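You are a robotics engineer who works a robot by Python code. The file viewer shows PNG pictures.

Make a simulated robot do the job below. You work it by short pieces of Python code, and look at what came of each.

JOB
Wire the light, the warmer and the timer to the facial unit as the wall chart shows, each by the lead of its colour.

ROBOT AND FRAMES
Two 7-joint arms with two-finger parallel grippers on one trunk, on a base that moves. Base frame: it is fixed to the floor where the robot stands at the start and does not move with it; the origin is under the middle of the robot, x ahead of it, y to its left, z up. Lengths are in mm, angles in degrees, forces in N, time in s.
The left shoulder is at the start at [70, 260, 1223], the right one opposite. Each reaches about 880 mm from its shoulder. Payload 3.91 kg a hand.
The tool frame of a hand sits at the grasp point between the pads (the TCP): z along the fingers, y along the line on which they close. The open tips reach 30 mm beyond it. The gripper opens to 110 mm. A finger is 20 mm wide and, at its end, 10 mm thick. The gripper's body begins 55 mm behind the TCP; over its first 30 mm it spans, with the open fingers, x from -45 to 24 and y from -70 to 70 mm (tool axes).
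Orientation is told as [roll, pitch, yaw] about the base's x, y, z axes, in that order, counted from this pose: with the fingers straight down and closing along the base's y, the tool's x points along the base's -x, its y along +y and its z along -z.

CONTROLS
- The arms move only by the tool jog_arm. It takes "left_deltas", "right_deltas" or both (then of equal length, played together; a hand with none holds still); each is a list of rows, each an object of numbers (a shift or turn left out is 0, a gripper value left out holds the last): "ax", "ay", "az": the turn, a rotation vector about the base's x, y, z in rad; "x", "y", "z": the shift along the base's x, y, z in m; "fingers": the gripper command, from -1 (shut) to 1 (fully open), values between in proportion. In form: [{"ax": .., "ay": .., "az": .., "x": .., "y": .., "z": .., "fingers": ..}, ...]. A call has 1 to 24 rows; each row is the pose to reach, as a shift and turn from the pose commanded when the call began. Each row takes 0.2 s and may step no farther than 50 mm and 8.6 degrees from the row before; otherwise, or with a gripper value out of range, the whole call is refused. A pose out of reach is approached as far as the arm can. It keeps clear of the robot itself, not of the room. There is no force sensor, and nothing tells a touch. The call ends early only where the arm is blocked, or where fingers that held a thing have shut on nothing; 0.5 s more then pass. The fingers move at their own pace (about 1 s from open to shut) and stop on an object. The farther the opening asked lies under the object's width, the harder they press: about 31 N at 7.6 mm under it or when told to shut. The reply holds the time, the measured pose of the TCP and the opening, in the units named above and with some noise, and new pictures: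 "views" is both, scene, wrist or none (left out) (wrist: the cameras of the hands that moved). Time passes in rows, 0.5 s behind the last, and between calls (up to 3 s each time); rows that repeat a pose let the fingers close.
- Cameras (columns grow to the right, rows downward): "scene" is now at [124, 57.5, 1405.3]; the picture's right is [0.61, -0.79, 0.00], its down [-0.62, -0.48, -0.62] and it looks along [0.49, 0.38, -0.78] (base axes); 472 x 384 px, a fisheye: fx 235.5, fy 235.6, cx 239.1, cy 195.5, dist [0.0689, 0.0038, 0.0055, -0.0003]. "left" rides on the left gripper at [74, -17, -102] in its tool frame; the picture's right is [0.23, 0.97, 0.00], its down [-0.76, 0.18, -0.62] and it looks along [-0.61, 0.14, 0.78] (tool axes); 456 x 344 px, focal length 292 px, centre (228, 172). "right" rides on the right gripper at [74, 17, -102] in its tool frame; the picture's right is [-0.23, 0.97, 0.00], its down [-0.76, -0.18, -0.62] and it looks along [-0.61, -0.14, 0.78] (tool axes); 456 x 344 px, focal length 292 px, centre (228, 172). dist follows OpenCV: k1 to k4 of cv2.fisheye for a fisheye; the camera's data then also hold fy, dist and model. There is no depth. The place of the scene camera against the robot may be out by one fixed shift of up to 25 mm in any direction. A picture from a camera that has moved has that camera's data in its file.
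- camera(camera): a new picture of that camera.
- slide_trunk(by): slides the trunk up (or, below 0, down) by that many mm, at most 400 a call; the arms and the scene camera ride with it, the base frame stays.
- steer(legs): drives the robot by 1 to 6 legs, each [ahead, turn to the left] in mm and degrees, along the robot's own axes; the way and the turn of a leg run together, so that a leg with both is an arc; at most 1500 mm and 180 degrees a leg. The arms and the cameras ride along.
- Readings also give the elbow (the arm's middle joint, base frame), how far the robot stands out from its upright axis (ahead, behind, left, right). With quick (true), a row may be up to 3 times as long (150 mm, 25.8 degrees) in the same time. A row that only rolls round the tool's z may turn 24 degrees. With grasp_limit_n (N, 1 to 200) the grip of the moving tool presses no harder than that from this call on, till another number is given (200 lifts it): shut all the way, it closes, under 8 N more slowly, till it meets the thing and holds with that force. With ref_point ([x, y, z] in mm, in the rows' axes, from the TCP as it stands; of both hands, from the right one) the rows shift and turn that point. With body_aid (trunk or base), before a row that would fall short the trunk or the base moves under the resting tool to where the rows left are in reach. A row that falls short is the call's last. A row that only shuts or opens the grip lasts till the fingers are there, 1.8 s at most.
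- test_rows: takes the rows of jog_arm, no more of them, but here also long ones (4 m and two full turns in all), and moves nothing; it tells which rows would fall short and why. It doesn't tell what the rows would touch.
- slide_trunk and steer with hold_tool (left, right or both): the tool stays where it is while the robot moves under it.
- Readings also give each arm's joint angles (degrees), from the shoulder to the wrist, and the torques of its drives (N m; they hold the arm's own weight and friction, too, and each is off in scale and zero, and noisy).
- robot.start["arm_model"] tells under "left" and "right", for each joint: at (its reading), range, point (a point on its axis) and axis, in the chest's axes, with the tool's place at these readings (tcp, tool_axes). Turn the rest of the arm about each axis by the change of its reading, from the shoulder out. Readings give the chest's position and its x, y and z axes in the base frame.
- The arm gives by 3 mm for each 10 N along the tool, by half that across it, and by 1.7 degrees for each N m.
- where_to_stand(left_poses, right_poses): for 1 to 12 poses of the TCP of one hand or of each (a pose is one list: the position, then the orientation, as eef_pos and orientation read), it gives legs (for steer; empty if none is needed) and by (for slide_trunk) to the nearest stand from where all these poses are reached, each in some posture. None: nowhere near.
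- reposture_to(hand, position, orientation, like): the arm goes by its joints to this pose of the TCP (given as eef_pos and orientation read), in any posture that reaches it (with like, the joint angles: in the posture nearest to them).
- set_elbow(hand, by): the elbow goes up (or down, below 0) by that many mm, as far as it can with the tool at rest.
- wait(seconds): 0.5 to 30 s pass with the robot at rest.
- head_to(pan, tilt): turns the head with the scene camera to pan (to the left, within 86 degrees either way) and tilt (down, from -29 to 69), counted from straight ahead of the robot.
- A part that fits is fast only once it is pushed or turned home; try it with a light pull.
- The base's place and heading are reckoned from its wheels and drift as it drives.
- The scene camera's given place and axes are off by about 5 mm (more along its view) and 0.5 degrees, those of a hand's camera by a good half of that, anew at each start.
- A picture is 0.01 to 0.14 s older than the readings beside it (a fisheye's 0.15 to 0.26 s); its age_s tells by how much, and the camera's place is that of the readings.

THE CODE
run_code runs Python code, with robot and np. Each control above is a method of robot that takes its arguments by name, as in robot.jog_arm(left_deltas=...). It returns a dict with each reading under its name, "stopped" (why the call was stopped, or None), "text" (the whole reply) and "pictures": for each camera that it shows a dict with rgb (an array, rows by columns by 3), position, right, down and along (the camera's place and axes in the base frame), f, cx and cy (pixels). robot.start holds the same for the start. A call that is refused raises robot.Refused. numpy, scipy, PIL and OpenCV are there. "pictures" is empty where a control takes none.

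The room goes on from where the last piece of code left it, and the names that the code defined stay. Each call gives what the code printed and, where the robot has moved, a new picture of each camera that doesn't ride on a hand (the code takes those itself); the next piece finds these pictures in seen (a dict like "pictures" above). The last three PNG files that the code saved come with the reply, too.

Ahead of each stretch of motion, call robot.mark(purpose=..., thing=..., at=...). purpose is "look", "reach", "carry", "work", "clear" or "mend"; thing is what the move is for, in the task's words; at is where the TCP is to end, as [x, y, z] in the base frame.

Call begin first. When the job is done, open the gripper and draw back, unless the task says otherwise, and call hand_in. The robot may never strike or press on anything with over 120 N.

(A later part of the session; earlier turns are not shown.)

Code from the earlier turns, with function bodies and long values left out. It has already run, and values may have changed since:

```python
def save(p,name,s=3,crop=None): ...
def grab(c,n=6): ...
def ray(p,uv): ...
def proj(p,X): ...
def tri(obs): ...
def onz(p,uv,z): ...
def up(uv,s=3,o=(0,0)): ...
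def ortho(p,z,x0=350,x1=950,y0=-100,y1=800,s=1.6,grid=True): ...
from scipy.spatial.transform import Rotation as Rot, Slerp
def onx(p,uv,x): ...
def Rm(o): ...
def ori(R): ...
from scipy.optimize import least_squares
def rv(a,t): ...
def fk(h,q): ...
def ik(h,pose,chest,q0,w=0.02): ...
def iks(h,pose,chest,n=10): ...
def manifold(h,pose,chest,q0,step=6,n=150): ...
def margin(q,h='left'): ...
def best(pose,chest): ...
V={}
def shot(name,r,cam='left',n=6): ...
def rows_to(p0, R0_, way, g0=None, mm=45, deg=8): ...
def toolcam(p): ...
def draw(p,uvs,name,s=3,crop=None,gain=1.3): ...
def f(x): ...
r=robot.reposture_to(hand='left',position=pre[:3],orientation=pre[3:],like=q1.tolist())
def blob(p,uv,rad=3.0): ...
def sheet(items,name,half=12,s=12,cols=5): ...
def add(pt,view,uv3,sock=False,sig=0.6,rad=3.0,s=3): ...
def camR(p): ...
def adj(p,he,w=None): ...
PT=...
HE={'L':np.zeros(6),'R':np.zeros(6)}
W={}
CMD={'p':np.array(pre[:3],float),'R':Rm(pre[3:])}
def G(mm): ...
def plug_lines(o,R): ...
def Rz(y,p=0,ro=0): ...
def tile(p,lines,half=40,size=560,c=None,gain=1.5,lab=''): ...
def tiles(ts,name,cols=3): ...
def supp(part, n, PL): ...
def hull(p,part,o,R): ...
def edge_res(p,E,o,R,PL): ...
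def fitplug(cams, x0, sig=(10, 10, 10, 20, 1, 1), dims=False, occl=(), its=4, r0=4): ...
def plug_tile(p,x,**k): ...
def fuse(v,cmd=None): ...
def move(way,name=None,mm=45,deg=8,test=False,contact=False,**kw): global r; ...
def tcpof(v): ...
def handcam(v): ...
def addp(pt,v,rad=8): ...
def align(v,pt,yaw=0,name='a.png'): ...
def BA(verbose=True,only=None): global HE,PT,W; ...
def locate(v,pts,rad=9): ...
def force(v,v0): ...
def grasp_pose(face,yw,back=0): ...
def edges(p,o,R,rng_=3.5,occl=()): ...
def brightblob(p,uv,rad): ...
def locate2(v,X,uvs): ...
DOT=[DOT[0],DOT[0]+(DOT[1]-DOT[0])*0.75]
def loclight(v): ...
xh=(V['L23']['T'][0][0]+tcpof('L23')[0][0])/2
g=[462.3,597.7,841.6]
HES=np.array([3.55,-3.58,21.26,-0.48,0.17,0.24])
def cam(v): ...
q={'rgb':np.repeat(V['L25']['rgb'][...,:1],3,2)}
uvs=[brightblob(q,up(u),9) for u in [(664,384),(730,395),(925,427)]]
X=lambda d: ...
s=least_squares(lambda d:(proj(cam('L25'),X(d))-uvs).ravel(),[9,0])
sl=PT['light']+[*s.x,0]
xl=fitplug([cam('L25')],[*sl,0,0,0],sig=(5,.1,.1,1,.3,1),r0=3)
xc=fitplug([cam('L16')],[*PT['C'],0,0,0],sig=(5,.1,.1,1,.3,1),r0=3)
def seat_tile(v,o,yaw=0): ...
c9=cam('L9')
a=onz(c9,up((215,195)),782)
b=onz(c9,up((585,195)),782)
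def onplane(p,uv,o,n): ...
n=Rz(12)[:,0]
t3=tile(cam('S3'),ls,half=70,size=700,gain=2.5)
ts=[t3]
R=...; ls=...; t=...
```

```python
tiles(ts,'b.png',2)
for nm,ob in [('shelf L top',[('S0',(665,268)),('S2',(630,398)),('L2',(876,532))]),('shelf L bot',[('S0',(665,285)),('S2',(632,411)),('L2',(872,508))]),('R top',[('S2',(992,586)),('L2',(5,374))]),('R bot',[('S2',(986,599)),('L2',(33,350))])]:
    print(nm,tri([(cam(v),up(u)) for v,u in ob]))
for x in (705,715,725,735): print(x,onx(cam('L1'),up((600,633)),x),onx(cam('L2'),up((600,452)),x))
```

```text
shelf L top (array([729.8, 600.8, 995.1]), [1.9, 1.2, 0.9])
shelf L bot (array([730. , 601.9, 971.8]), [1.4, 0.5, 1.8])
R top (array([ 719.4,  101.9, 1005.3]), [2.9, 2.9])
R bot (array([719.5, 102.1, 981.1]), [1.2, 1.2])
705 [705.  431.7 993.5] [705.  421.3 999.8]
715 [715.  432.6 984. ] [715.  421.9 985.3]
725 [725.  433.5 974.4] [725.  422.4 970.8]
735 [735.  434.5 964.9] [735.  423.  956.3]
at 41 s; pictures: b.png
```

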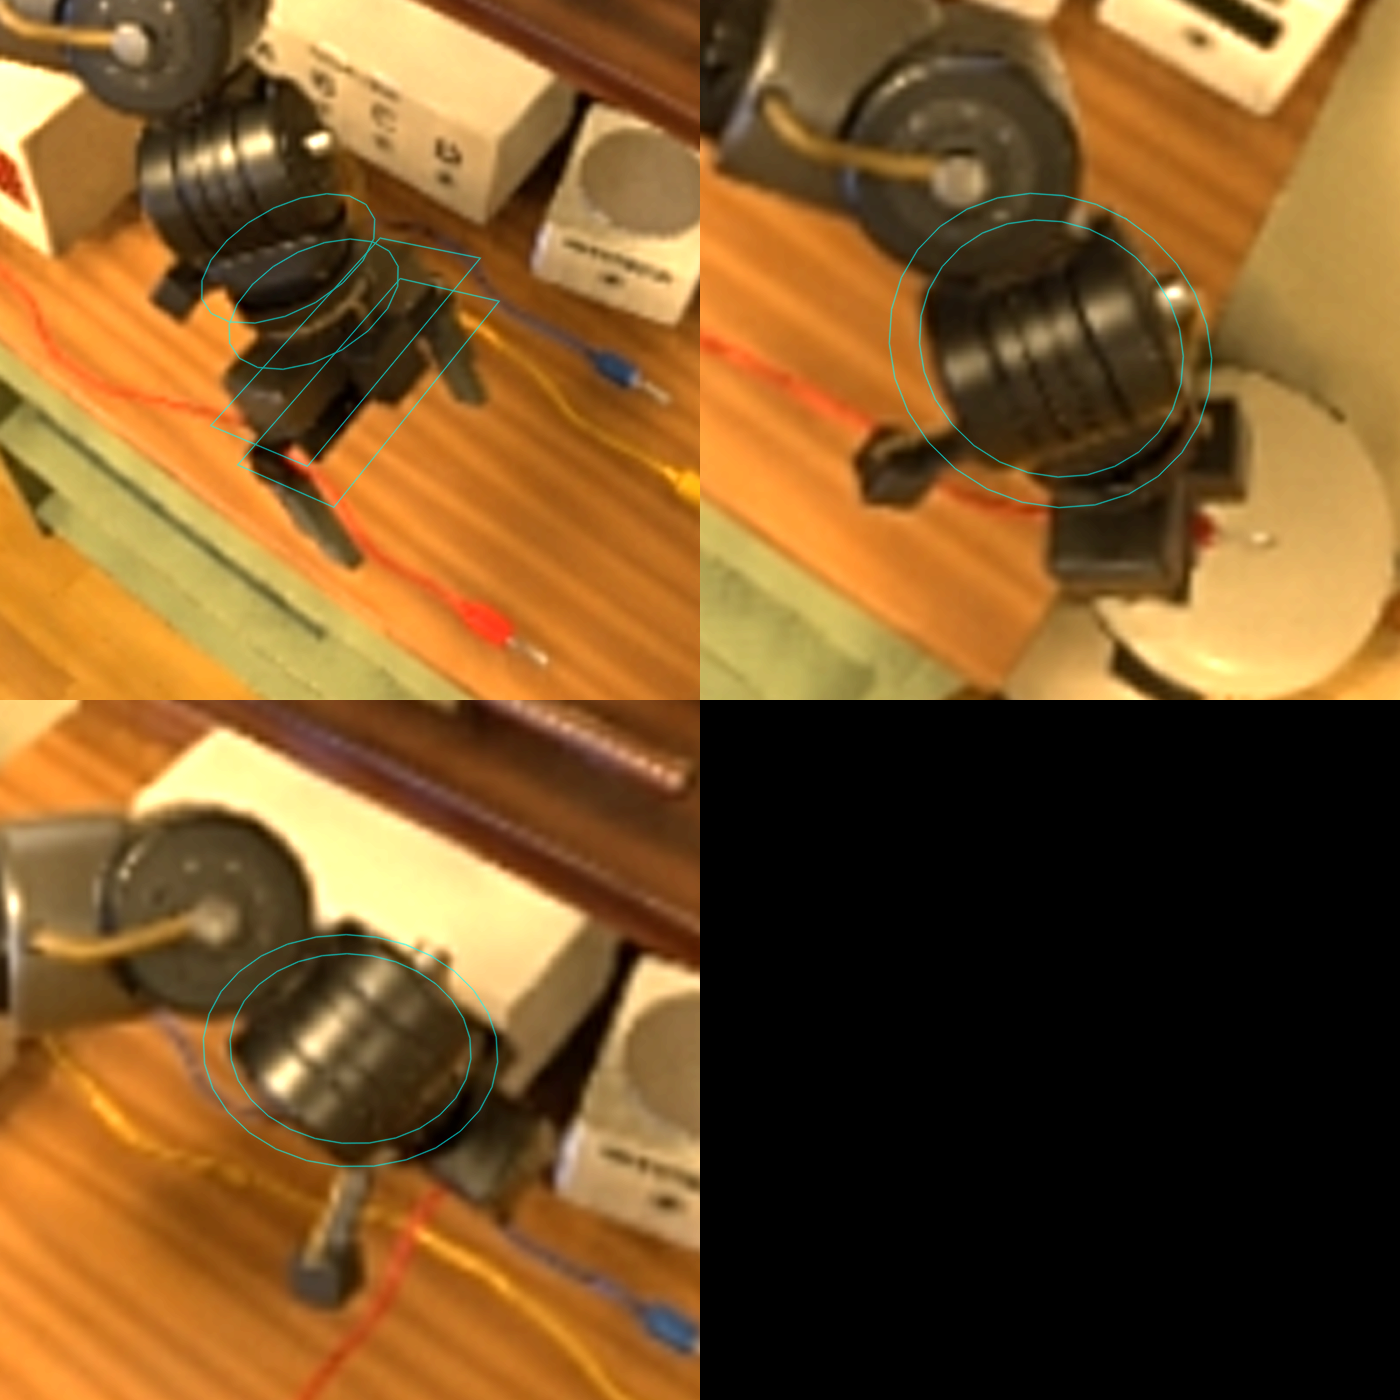

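```python
def Rh(yaw,tilt=30,roll=0,pitch=0): return Rz(yaw,pitch,roll)@Rm([0,-tilt,0])
Rb=Rh(-87,15,3)
fb=np.array([667.4,122.3,787.3]);gb=fb+Rz(-88.5,0,3)@[-23,0,26.8];print(gb)
pb=gb-Rb[:,2]*45
way=[([435,450,920],Rh(-25,26),G(34)),([540,260,915],Rh(-62,20,1)),([640,170,880],Rh(-85,15,3)),(pb,Rb,None,20)]
move(way+[(gb,Rb),([650,110,850],Rh(-87,15)),([600,-110,865],Rh(-70,15))],test=True,mm=49,deg=8.5)
robot.mark(purpose='reach',thing='blue lead, right plug',at=gb.round().tolist())
move(way,'L26',mm=40);save(V['L26'],'a.png',3)
x3=fitplug([cam('L26')],[*fb,-90,0,0],sig=(10,10,.1,5,1,3),r0=5,its=5)
shot('S26',r,'scene');shot('R26',r,'right');save(V['R26'],'c.png',3)
tiles([plug_tile(cam('L26'),x3,half=45)],'b.png',1)
```

```text
[665.4  145.26 814.06]
21 every row is in reach
t 44.6 cmd [662.5 156.8 857.5] read [661.5, 157.1, 856.5] mean [661.5 156.6 857. ] [  3.35 -15.06 -87.94] gap 35.6 stopped None
  q [54.4, 18.2, -67.5, 55.0, -65.7, -20.3, 23.9] tau [21.98, 0.68, 5.84, 2.47, 0.47, 0.12, -0.09] chest [75.7, -1.1, 1371.7]
plug [667.56 123.77 787.31 -89.4   -0.29  -1.79] n [226] rms 0.47 sd [0.09 0.23 0.1  0.34 0.83 1.12]
at 45 s; pictures: scene, a.png, c.png, b.png
```

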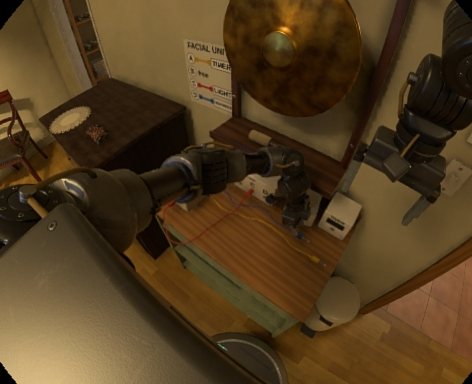

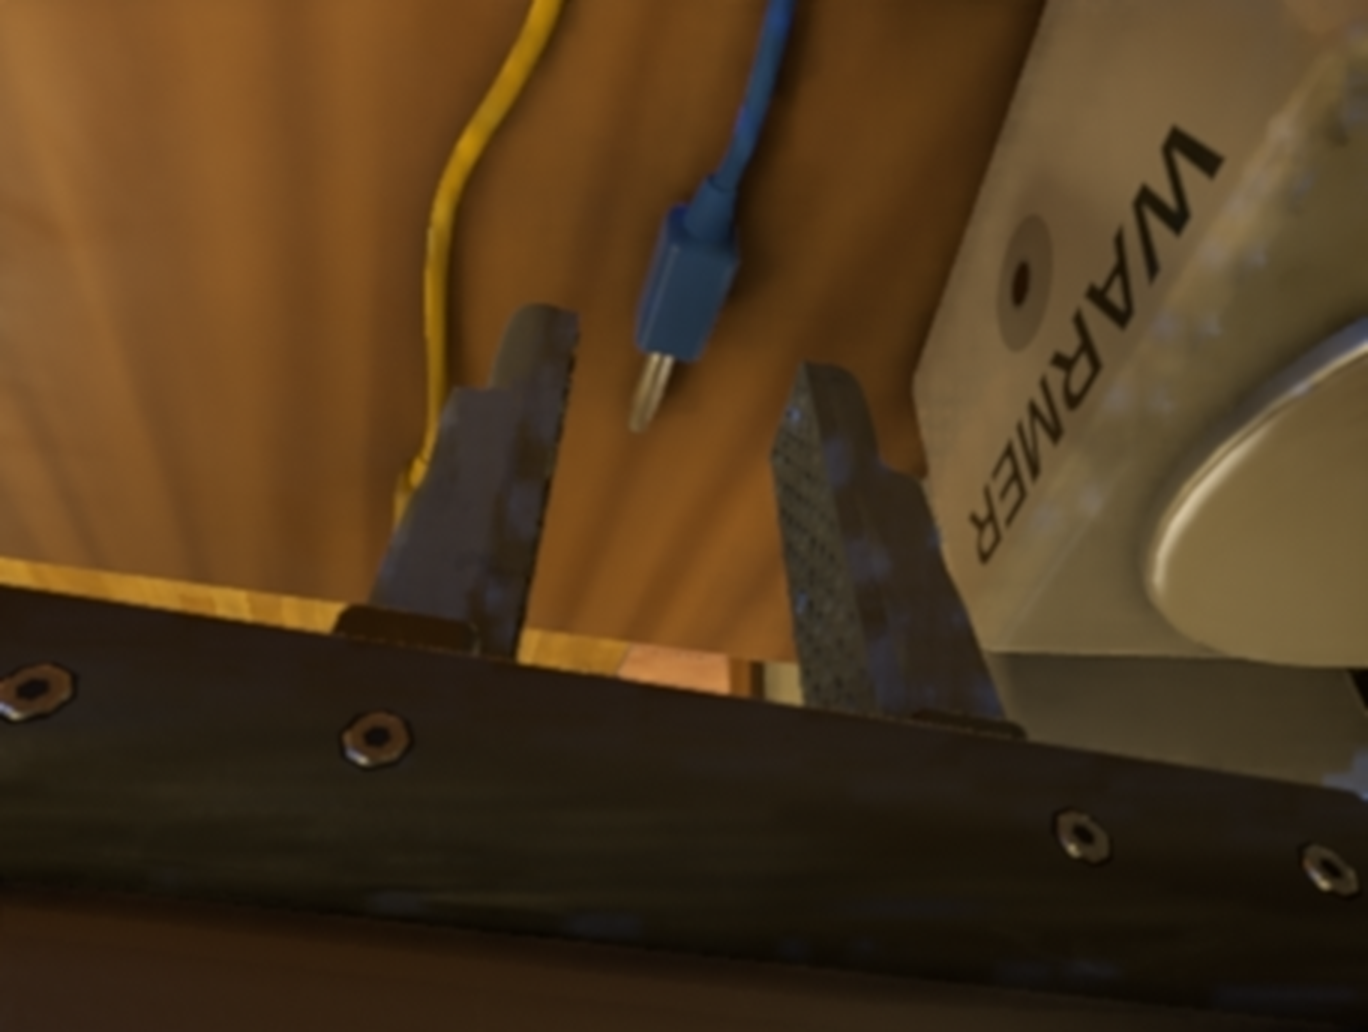

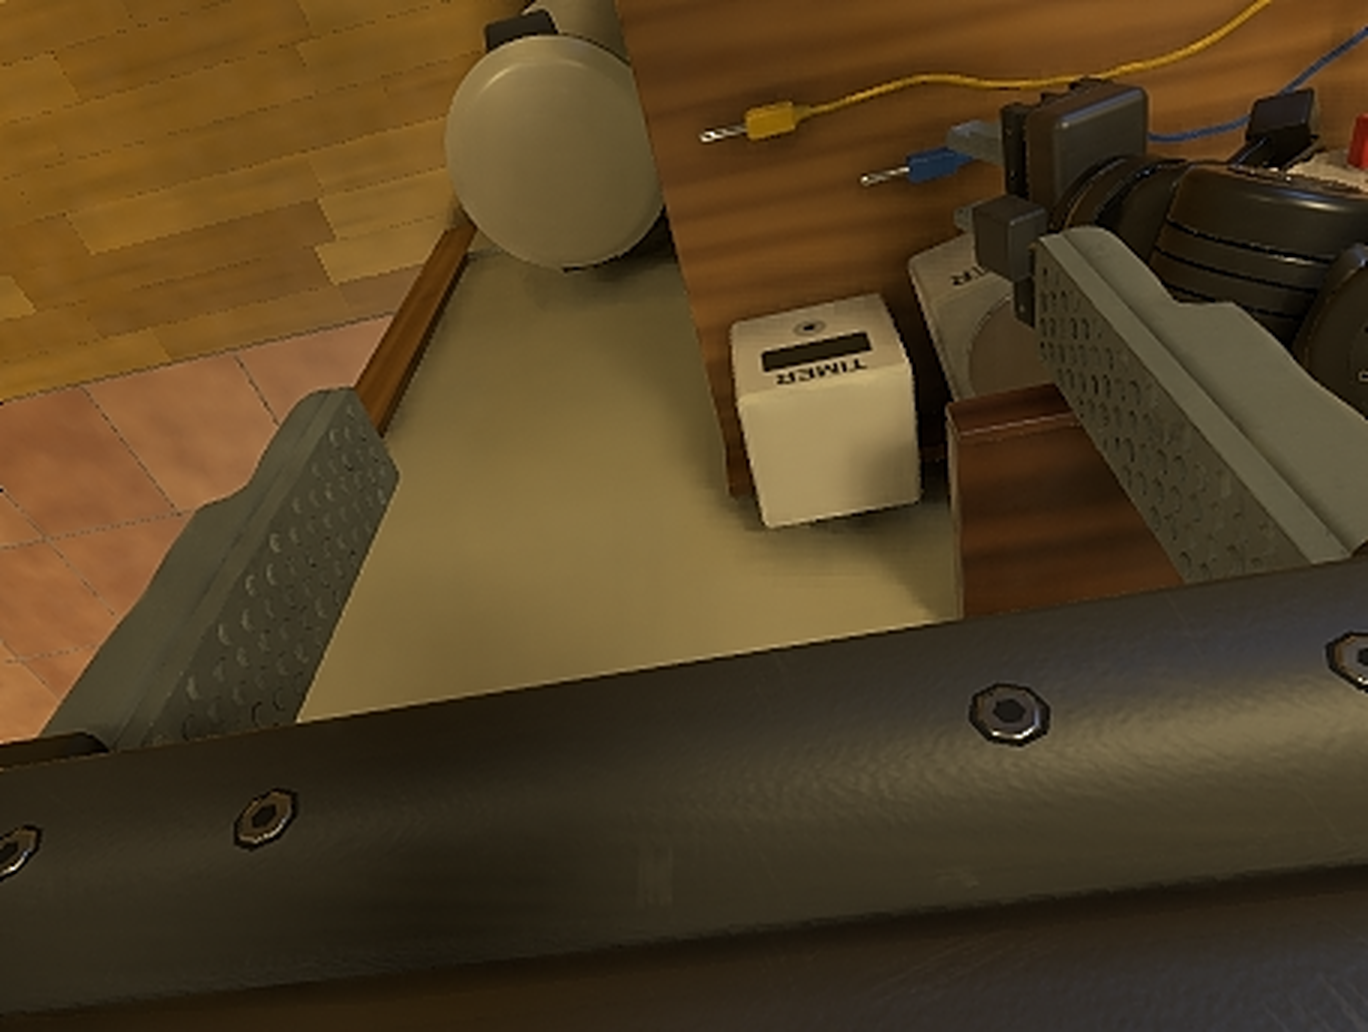

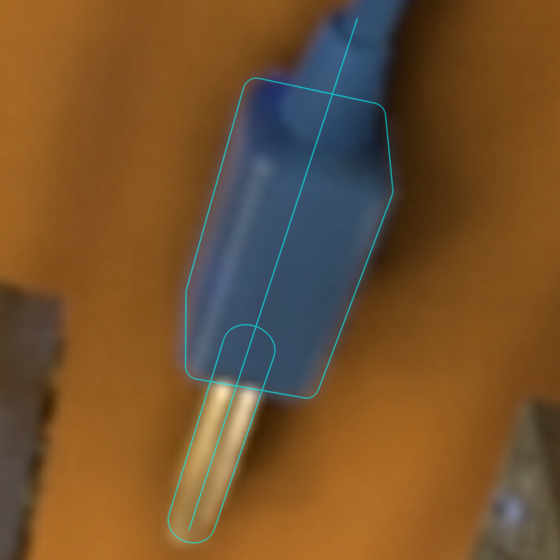

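```python
add('warmer','L26',(1021,285),True,rad=8);add('blueRtip','L26',(635,430))
BA(only=['L26','warmer','blueRtip'])
side=Rz(12.5)[:,1];zt=onplane(cam('L26'),up((1100,653)),PT['warmer']-side*54,side);print('warmer top',zt)
x3=fitplug([cam('L26')],[*x3[:2],787.1,-90,0,0],sig=(10,10,.1,5,1,1),r0=3)
assert zt[2]<858
Rb=Rh(-88.5,15,2.2);gb=x3[:3]+Rz(-89.3,0,2.2)@[-23,0.3,27];print(gb)
move([(gb-Rb[:,2]*14,Rb,G(30),16),(gb+[0.3,0,1],Rb,G(27),8)],'L27')
RT=Rm([0,-15,0])
h=fitplug([handcam('L27')],[23,0,-28,0,0,-2],sig=(5,5,.5,3,1,3),r0=5,its=5)
tiles([plug_tile(handcam('L27'),h,half=55)],'b.png',1);save(V['L27'],'a.png',3)
```

```text
L26 [-0.15 -0.1  -0.22 -0.    0.01  0.01] {}
cost 34.5 [ 0.92 -2.01  2.38 -0.06 -0.15  0.13]
blueRtip [667.3  92.7 788.4]
warmer [714.8 175.7 815.3]
warmer top [752.2 128.7 855. ]
plug [667.21 123.66 787.11 -90.38  -0.17  -0.47] n [228] rms 0.49 sd [0.09 0.23 0.1  0.32 0.82 0.68] 
[666.19 146.65 814.1 ]
t 45.8 cmd [666.5 146.6 815.1] read [667.3, 146.3, 815.9] mean [667.  146.9 815.8] [  2.3  -14.98 -89.23] gap 26.8 stopped None
  q [54.5, 11.3, -70.9, 38.5, -60.2, -14.7, 14.0] tau [22.26, 0.47, 4.49, 2.14, 0.24, 0.1, -0.04] chest [76.0, -1.2, 1371.7]
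plug [ 21.14  -1.98 -27.79  -1.04  -0.48  -4.33] n [256] rms 0.46 sd [0.45 0.09 0.37 0.27 0.74 0.88]
at 46 s; pictures: scene, b.png, a.png
```

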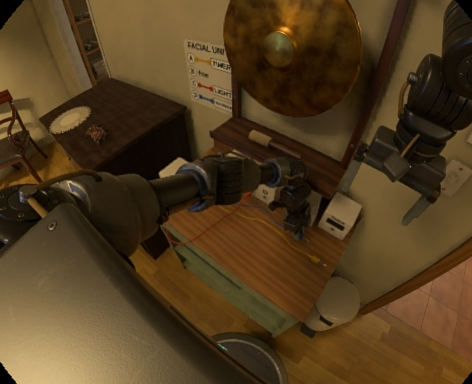

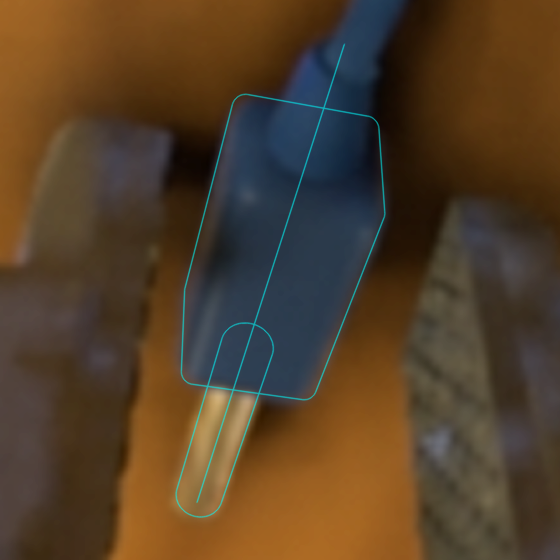

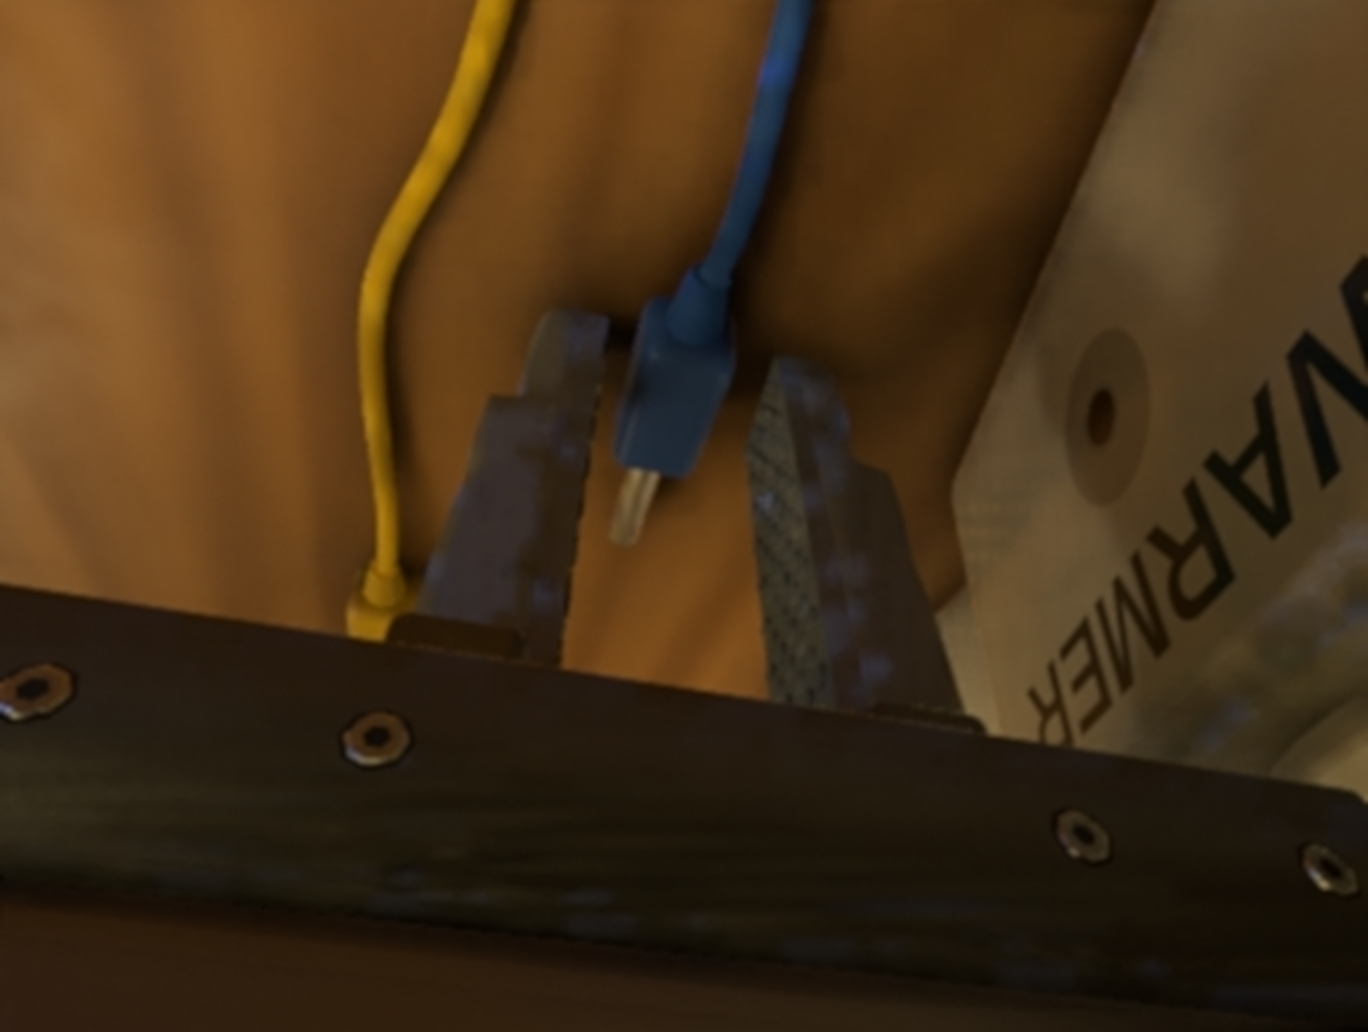

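```python
g=CMD['p']+Rz(-89)@[-0.8,-1.3,-1.8]
move([(g,CMD['R'],G(21)),(g,CMD['R'],-1)],'L28')
FOCC=[np.array([up(u) for u in [(560,380),(648,340),(644,440),(636,500),(625,680),(480,680)]])]
h=fitplug([handcam('L28')],[22.7,-.4,-26.5,0,0,0],sig=(1.5,1,.4,1,1,1),occl=FOCC,r0=4,its=5);HAND=h.copy()
shot('R28',r,'right')
tiles([plug_tile(handcam('L28'),h,half=55)],'b.png',1);save(V['L28'],'a.png',3)
```

```text
t 46.5 cmd [665.2 147.4 813.3] read [666.5, 147.2, 814.4] mean [665.7 147.4 814.4] [  2.32 -15.02 -89.21] gap 14.0 stopped None
  q [54.3, 11.4, -70.9, 38.7, -60.1, -14.8, 14.0] tau [21.2, 0.6, 3.61, 1.63, -0.01, 0.09, -0.04] chest [75.4, -1.0, 1371.7]
plug [ 21.52  -0.46 -26.49  -0.27  -0.15  -0.65] n [146] rms 0.55 sd [0.44 0.15 0.35 0.36 0.86 0.75]
at 47 s; pictures: scene, b.png, a.png
```

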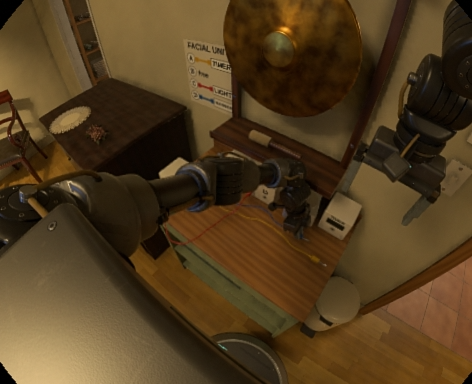

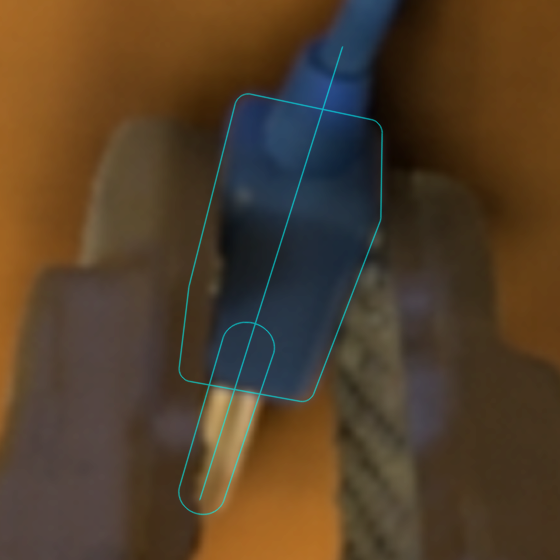

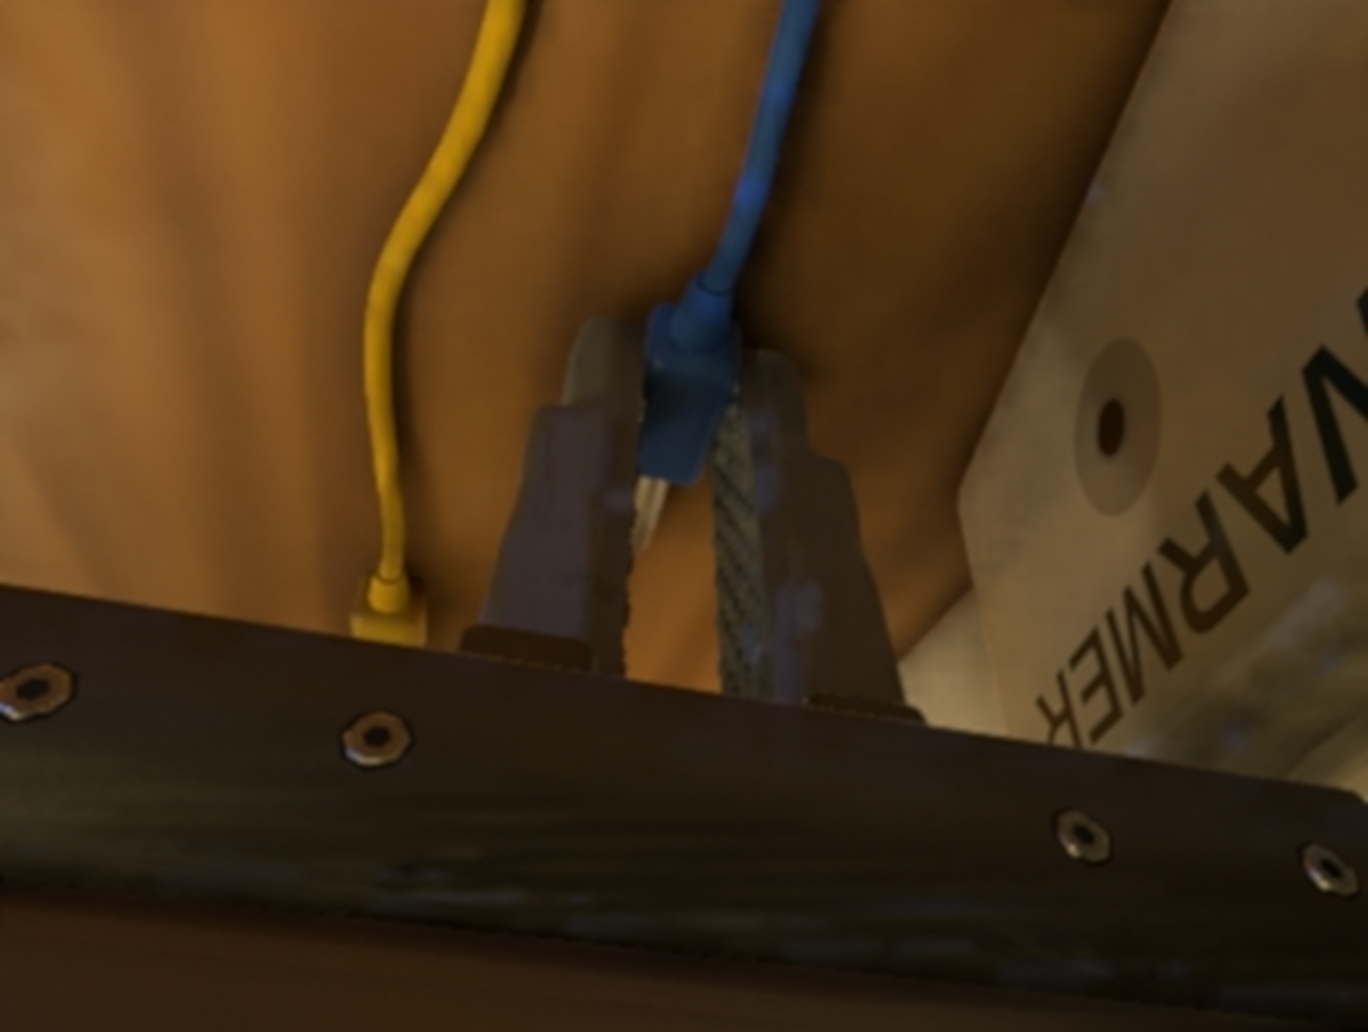

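```python
robot.mark(purpose='carry',thing='blue lead to the warmer',at=[693,171,842])
way=[([655,138,845],Rh(-88,15,2),None,20),([615,-112,865],Rh(-75,15),None,28)]
move(way+[([640,-60,880],Rh(-35,15)),([645,60,880],Rh(0,15)),([648,162,843],Rh(12.5,15))],test=True)
move(way,'L29')
shot('S29',r,'scene');shot('R29',r,'right')
save(ortho(cam('S29'),785,y0=-200,y1=750),'a.png',1);save(ortho(cam('R29'),785,y0=-200,y1=750),'b.png',1);save(V['L29'],'c.png',2)
```

```text
Traceback (most recent call last):
  File "code47", line 4, in <module>
    move(way+[([640,-60,880],Rh(-35,15)),([645,60,880],Rh(0,15)),([648,162,843],Rh(12.5,15))],test=True)
    ~~~~^^^^^^^^^^^^^^^^^^^^^^^^^^^^^^^^^^^^^^^^^^^^^^^^^^^^^^^^^^^^^^^^^^^^^^^^^^^^^^^^^^^^^^^^^^^^^^^^
  File "code21", line 6, in move
    if test: print(len(rows),robot.test_rows(left_deltas=rows)['text']);return
                             ~~~~~~~~~~~~~~~^^^^^^^^^^^^^^^^^^
Refused: the rows must be a list of 1 to 24 entries
at 47 s; pictures: none, as the robot has not moved
```

```python
move([w[:2] for w in way]+[([640,-60,880],Rh(-35,15)),([645,60,880],Rh(0,15)),([648,162,843],Rh(12.5,15)),([700,172,843],Rh(12.5,15))],test=True,mm=60,deg=12)
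move(way,'L29')
shot('S29',r,'scene');shot('R29',r,'right')
save(ortho(cam('S29'),785,y0=-200,y1=750),'a.png',1);save(ortho(cam('R29'),785,y0=-200,y1=750),'b.png',1);save(V['L29'],'c.png',2)
```

```text
16 every row is in reach
t 49.4 cmd [ 615. -112.  865.] read [614.5, -113.3, 863.8] mean [ 614.6 -111.5  864. ] [  0.19 -15.08 -75.07] gap 14.0 stopped None
  q [54.7, -15.3, -66.9, 32.4, -58.6, -32.8, 39.9] tau [20.33, -6.84, 3.74, 3.41, 0.42, 0.25, -0.09] chest [75.6, -1.6, 1371.7]
at 50 s; pictures: scene, a.png, b.png, c.png
```

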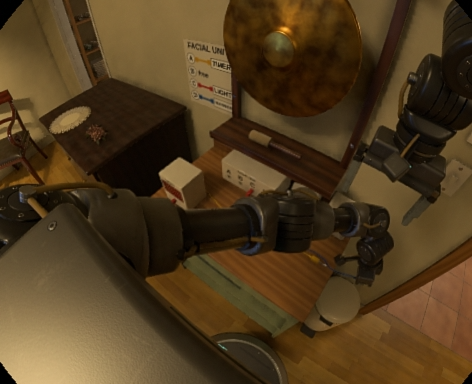

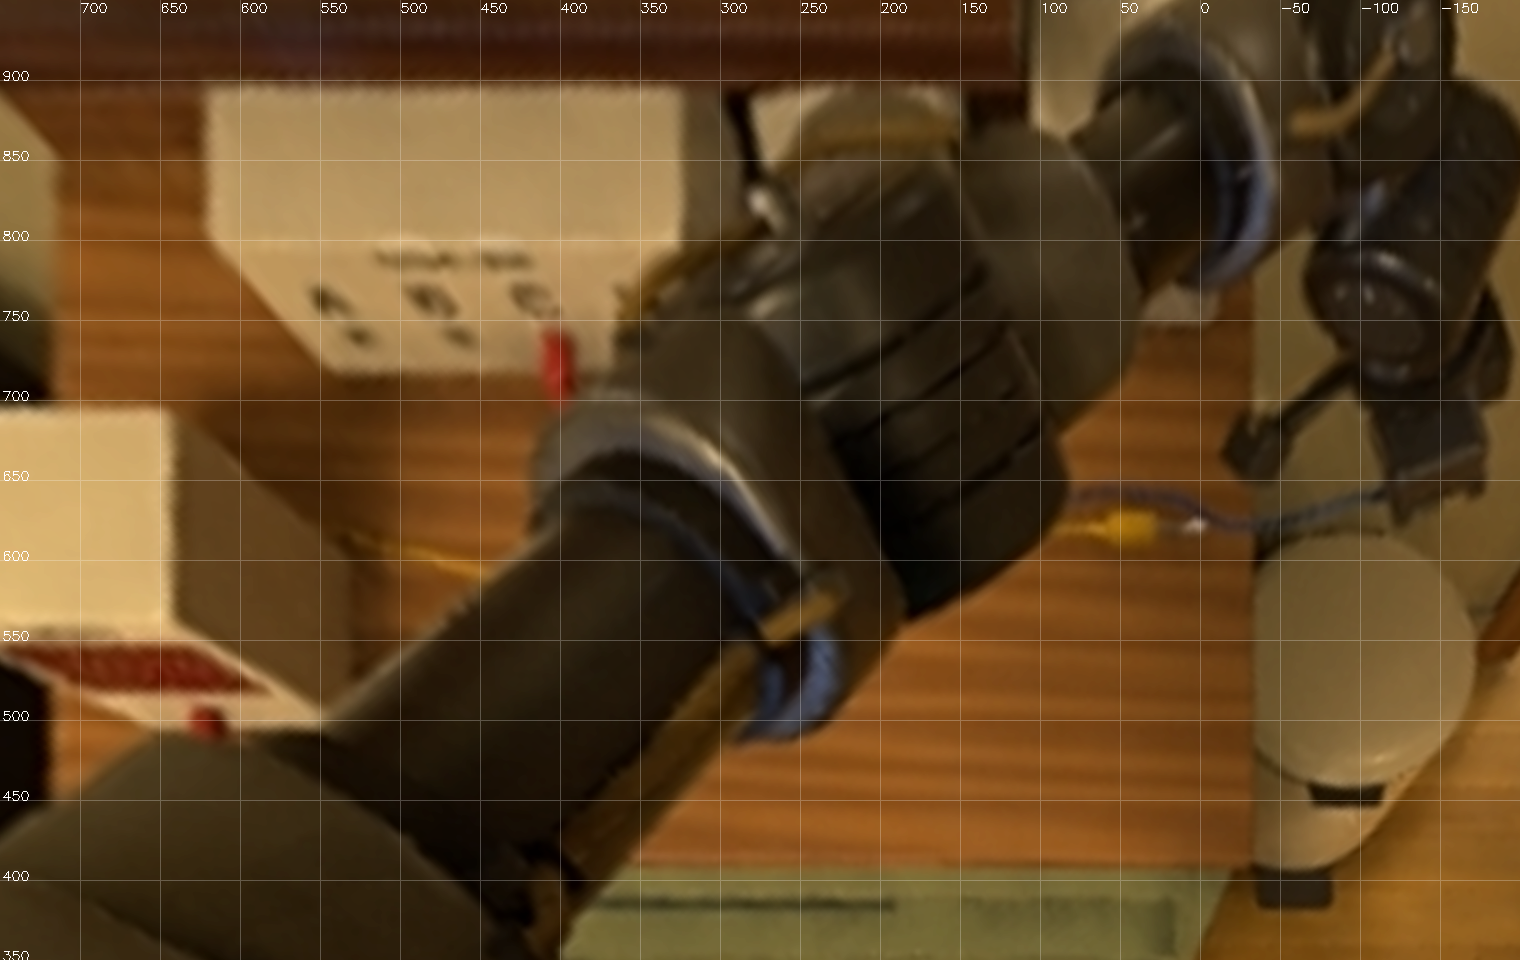

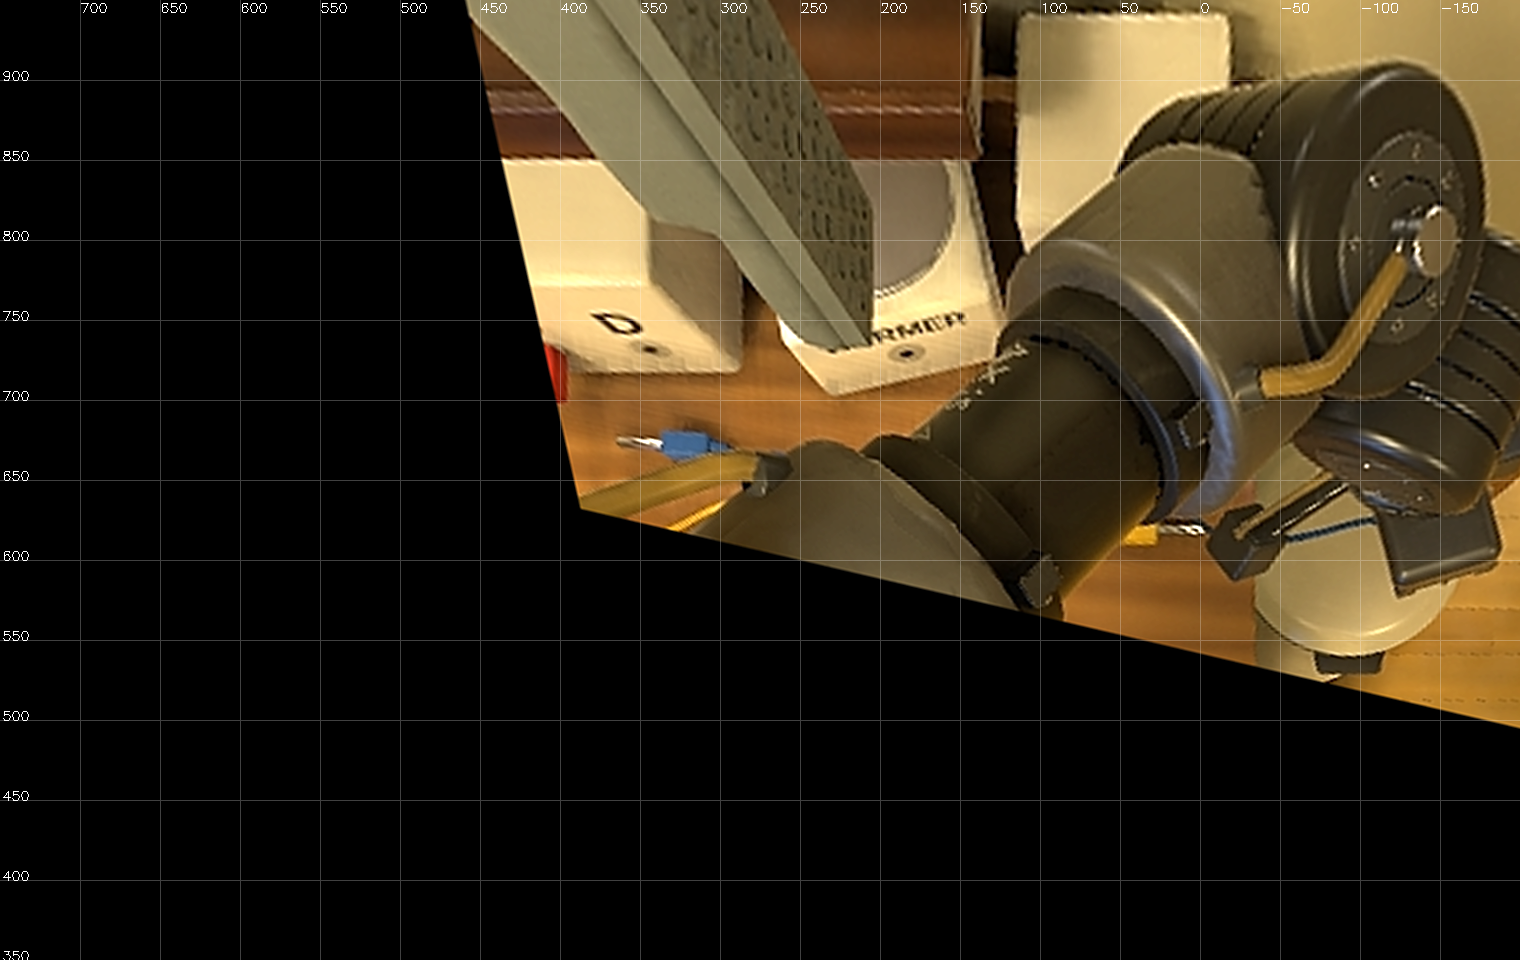

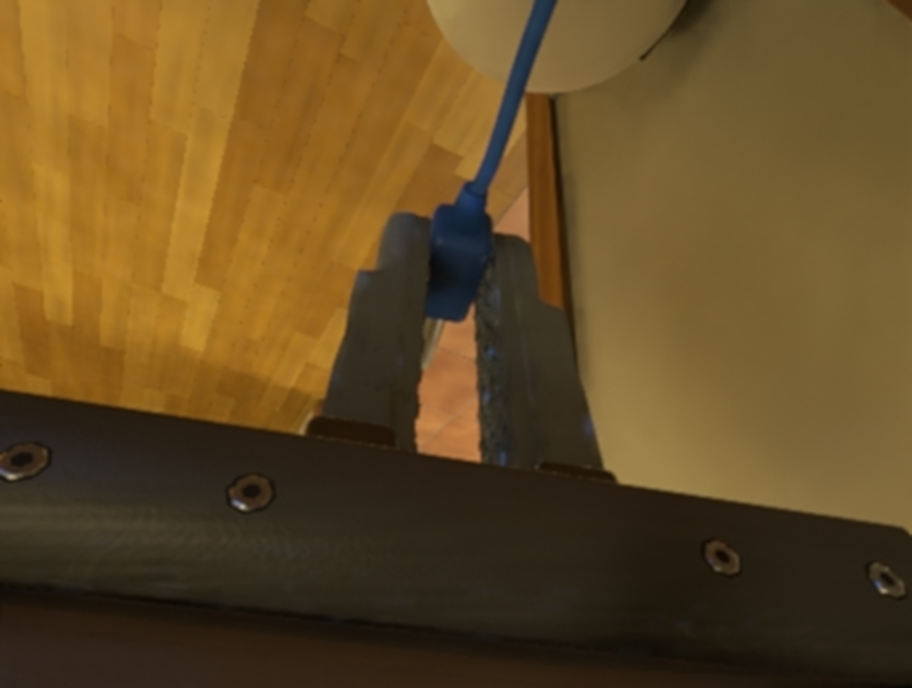

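```python
q=r['left_joint angles'];ch=np.array(r['chest position']);t,R,pts,axs=fk('left',q);print((pts+ch).round(0),axs[4])
way=[([590,-108,893],Rh(-62,15)),([555,-75,895],Rh(-35,15)),([565,20,892],Rh(-8,15)),([610,110,875],Rh(10,15))]
move(way,test=True,mm=35)
def track(q,way):
    rows=rows_to(CMD['p'],CMD['R'],way);out=[];q=np.array(q,float)
    for row in rows:
        p=CMD['p']+1000*np.array([row['x'],row['y'],row['z']])-ch;Rt=Rot.from_rotvec([row['ax'],row['ay'],row['az']]).as_matrix()@CMD['R']
        for _ in range(20):
            t,R,pts,axs=fk('left',q);e=np.r_[t-p,200*Rot.from_matrix(R@Rt.T).as_rotvec()];J=np.vstack([np.cross(axs,t-pts).T,200*axs.T])*np.pi/180;q=q-0.5*np.linalg.pinv(J)@e
        out.append((q.copy(),pts+ch,axs))
    return out
tipsR=np.array([[533,-51,1235],[533,69,1235]])
for q_,pts,axs in track(q,way):
    seg=np.array([pts[3]+(pts[4]-pts[3])*s for s in np.linspace(0,1,20)]+[pts[4]+axs[4]*s for s in (-35,35)])
    print(q_.round(0),pts[4].round(0),np.linalg.norm(seg[:,None]-tipsR,axis=2).min().round(0))
```

```text
[[ 145.  186. 1372.]
 [ 145.  258. 1372.]
 [ 235.  228. 1309.]
 [ 444.  131. 1175.]
 [ 614.  -12. 1102.]
 [ 601.  -65. 1047.]
 [ 605.  -79.  994.]] [-0.4  -0.61  0.69]
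13 every row is in reach
[ 52. -12. -65.  44. -63. -40.  52.] [ 605.   -8. 1112.] 99.0
[ 50. -10. -62.  53. -67. -46.  64.] [ 594.   -8. 1122.] 101.0
[ 48.  -8. -60.  58. -69. -51.  72.] [ 583.   -2. 1119.] 101.0
[ 46.  -7. -59.  63. -71. -56.  81.] [ 573.    3. 1117.] 102.0
[ 44.  -7. -57.  66. -74. -60.  89.] [ 564.    7. 1115.] 104.0
[ 41.  -7. -55.  69. -78. -65.  98.] [ 555.   10. 1113.] 107.0
[ 40.  -5. -52.  72. -81. -68. 105.] [ 556.   28. 1111.] 105.0
[ 38.  -3. -49.  74. -85. -70. 113.] [ 558.   46. 1110.] 99.0
[ 37.  -2. -46.  75. -90. -73. 121.] [ 561.   63. 1108.] 97.0
[ 36.  -1. -43.  76. -95. -75. 129.] [ 564.   79. 1108.] 98.0
[ 36.   2. -42.  76. -92. -74. 130.] [ 573.  108. 1102.] 110.0
[ 36.   5. -40.  75. -89. -74. 129.] [ 582.  137. 1097.] 127.0
[ 36.   7. -39.  74. -84. -73. 129.] [ 590.  165. 1092.] 148.0
at 50 s; pictures: scene
```

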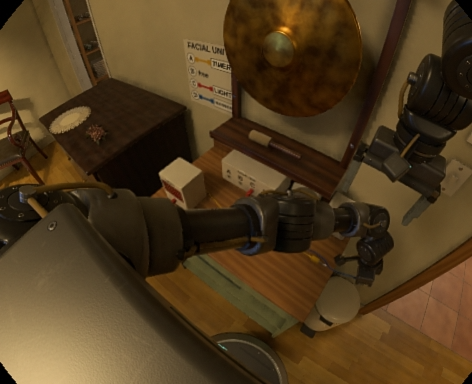

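```python
move(way,'L30',mm=32)
shot('S30',r,'scene');shot('R30',r,'right')
save(ortho(cam('S30'),785,y0=-100,y1=750),'a.png',1);save(ortho(cam('R30'),785,y0=-100,y1=450),'b.png',1);save(V['L30'],'c.png',3)
```

```text
t 53.0 cmd [610. 110. 875.] read [609.7, 110.2, 876.5] mean [609.6 109.6 876.2] [ -0.21 -14.84  10.24] gap 14.0 stopped None
  q [52.9, 13.7, -74.1, 76.2, -76.3, -49.3, 149.8] tau [19.75, -1.69, 5.28, 2.51, 0.16, -0.29, -0.07] chest [75.8, -0.9, 1372.0]
at 53 s; pictures: scene, a.png, b.png, c.png
```

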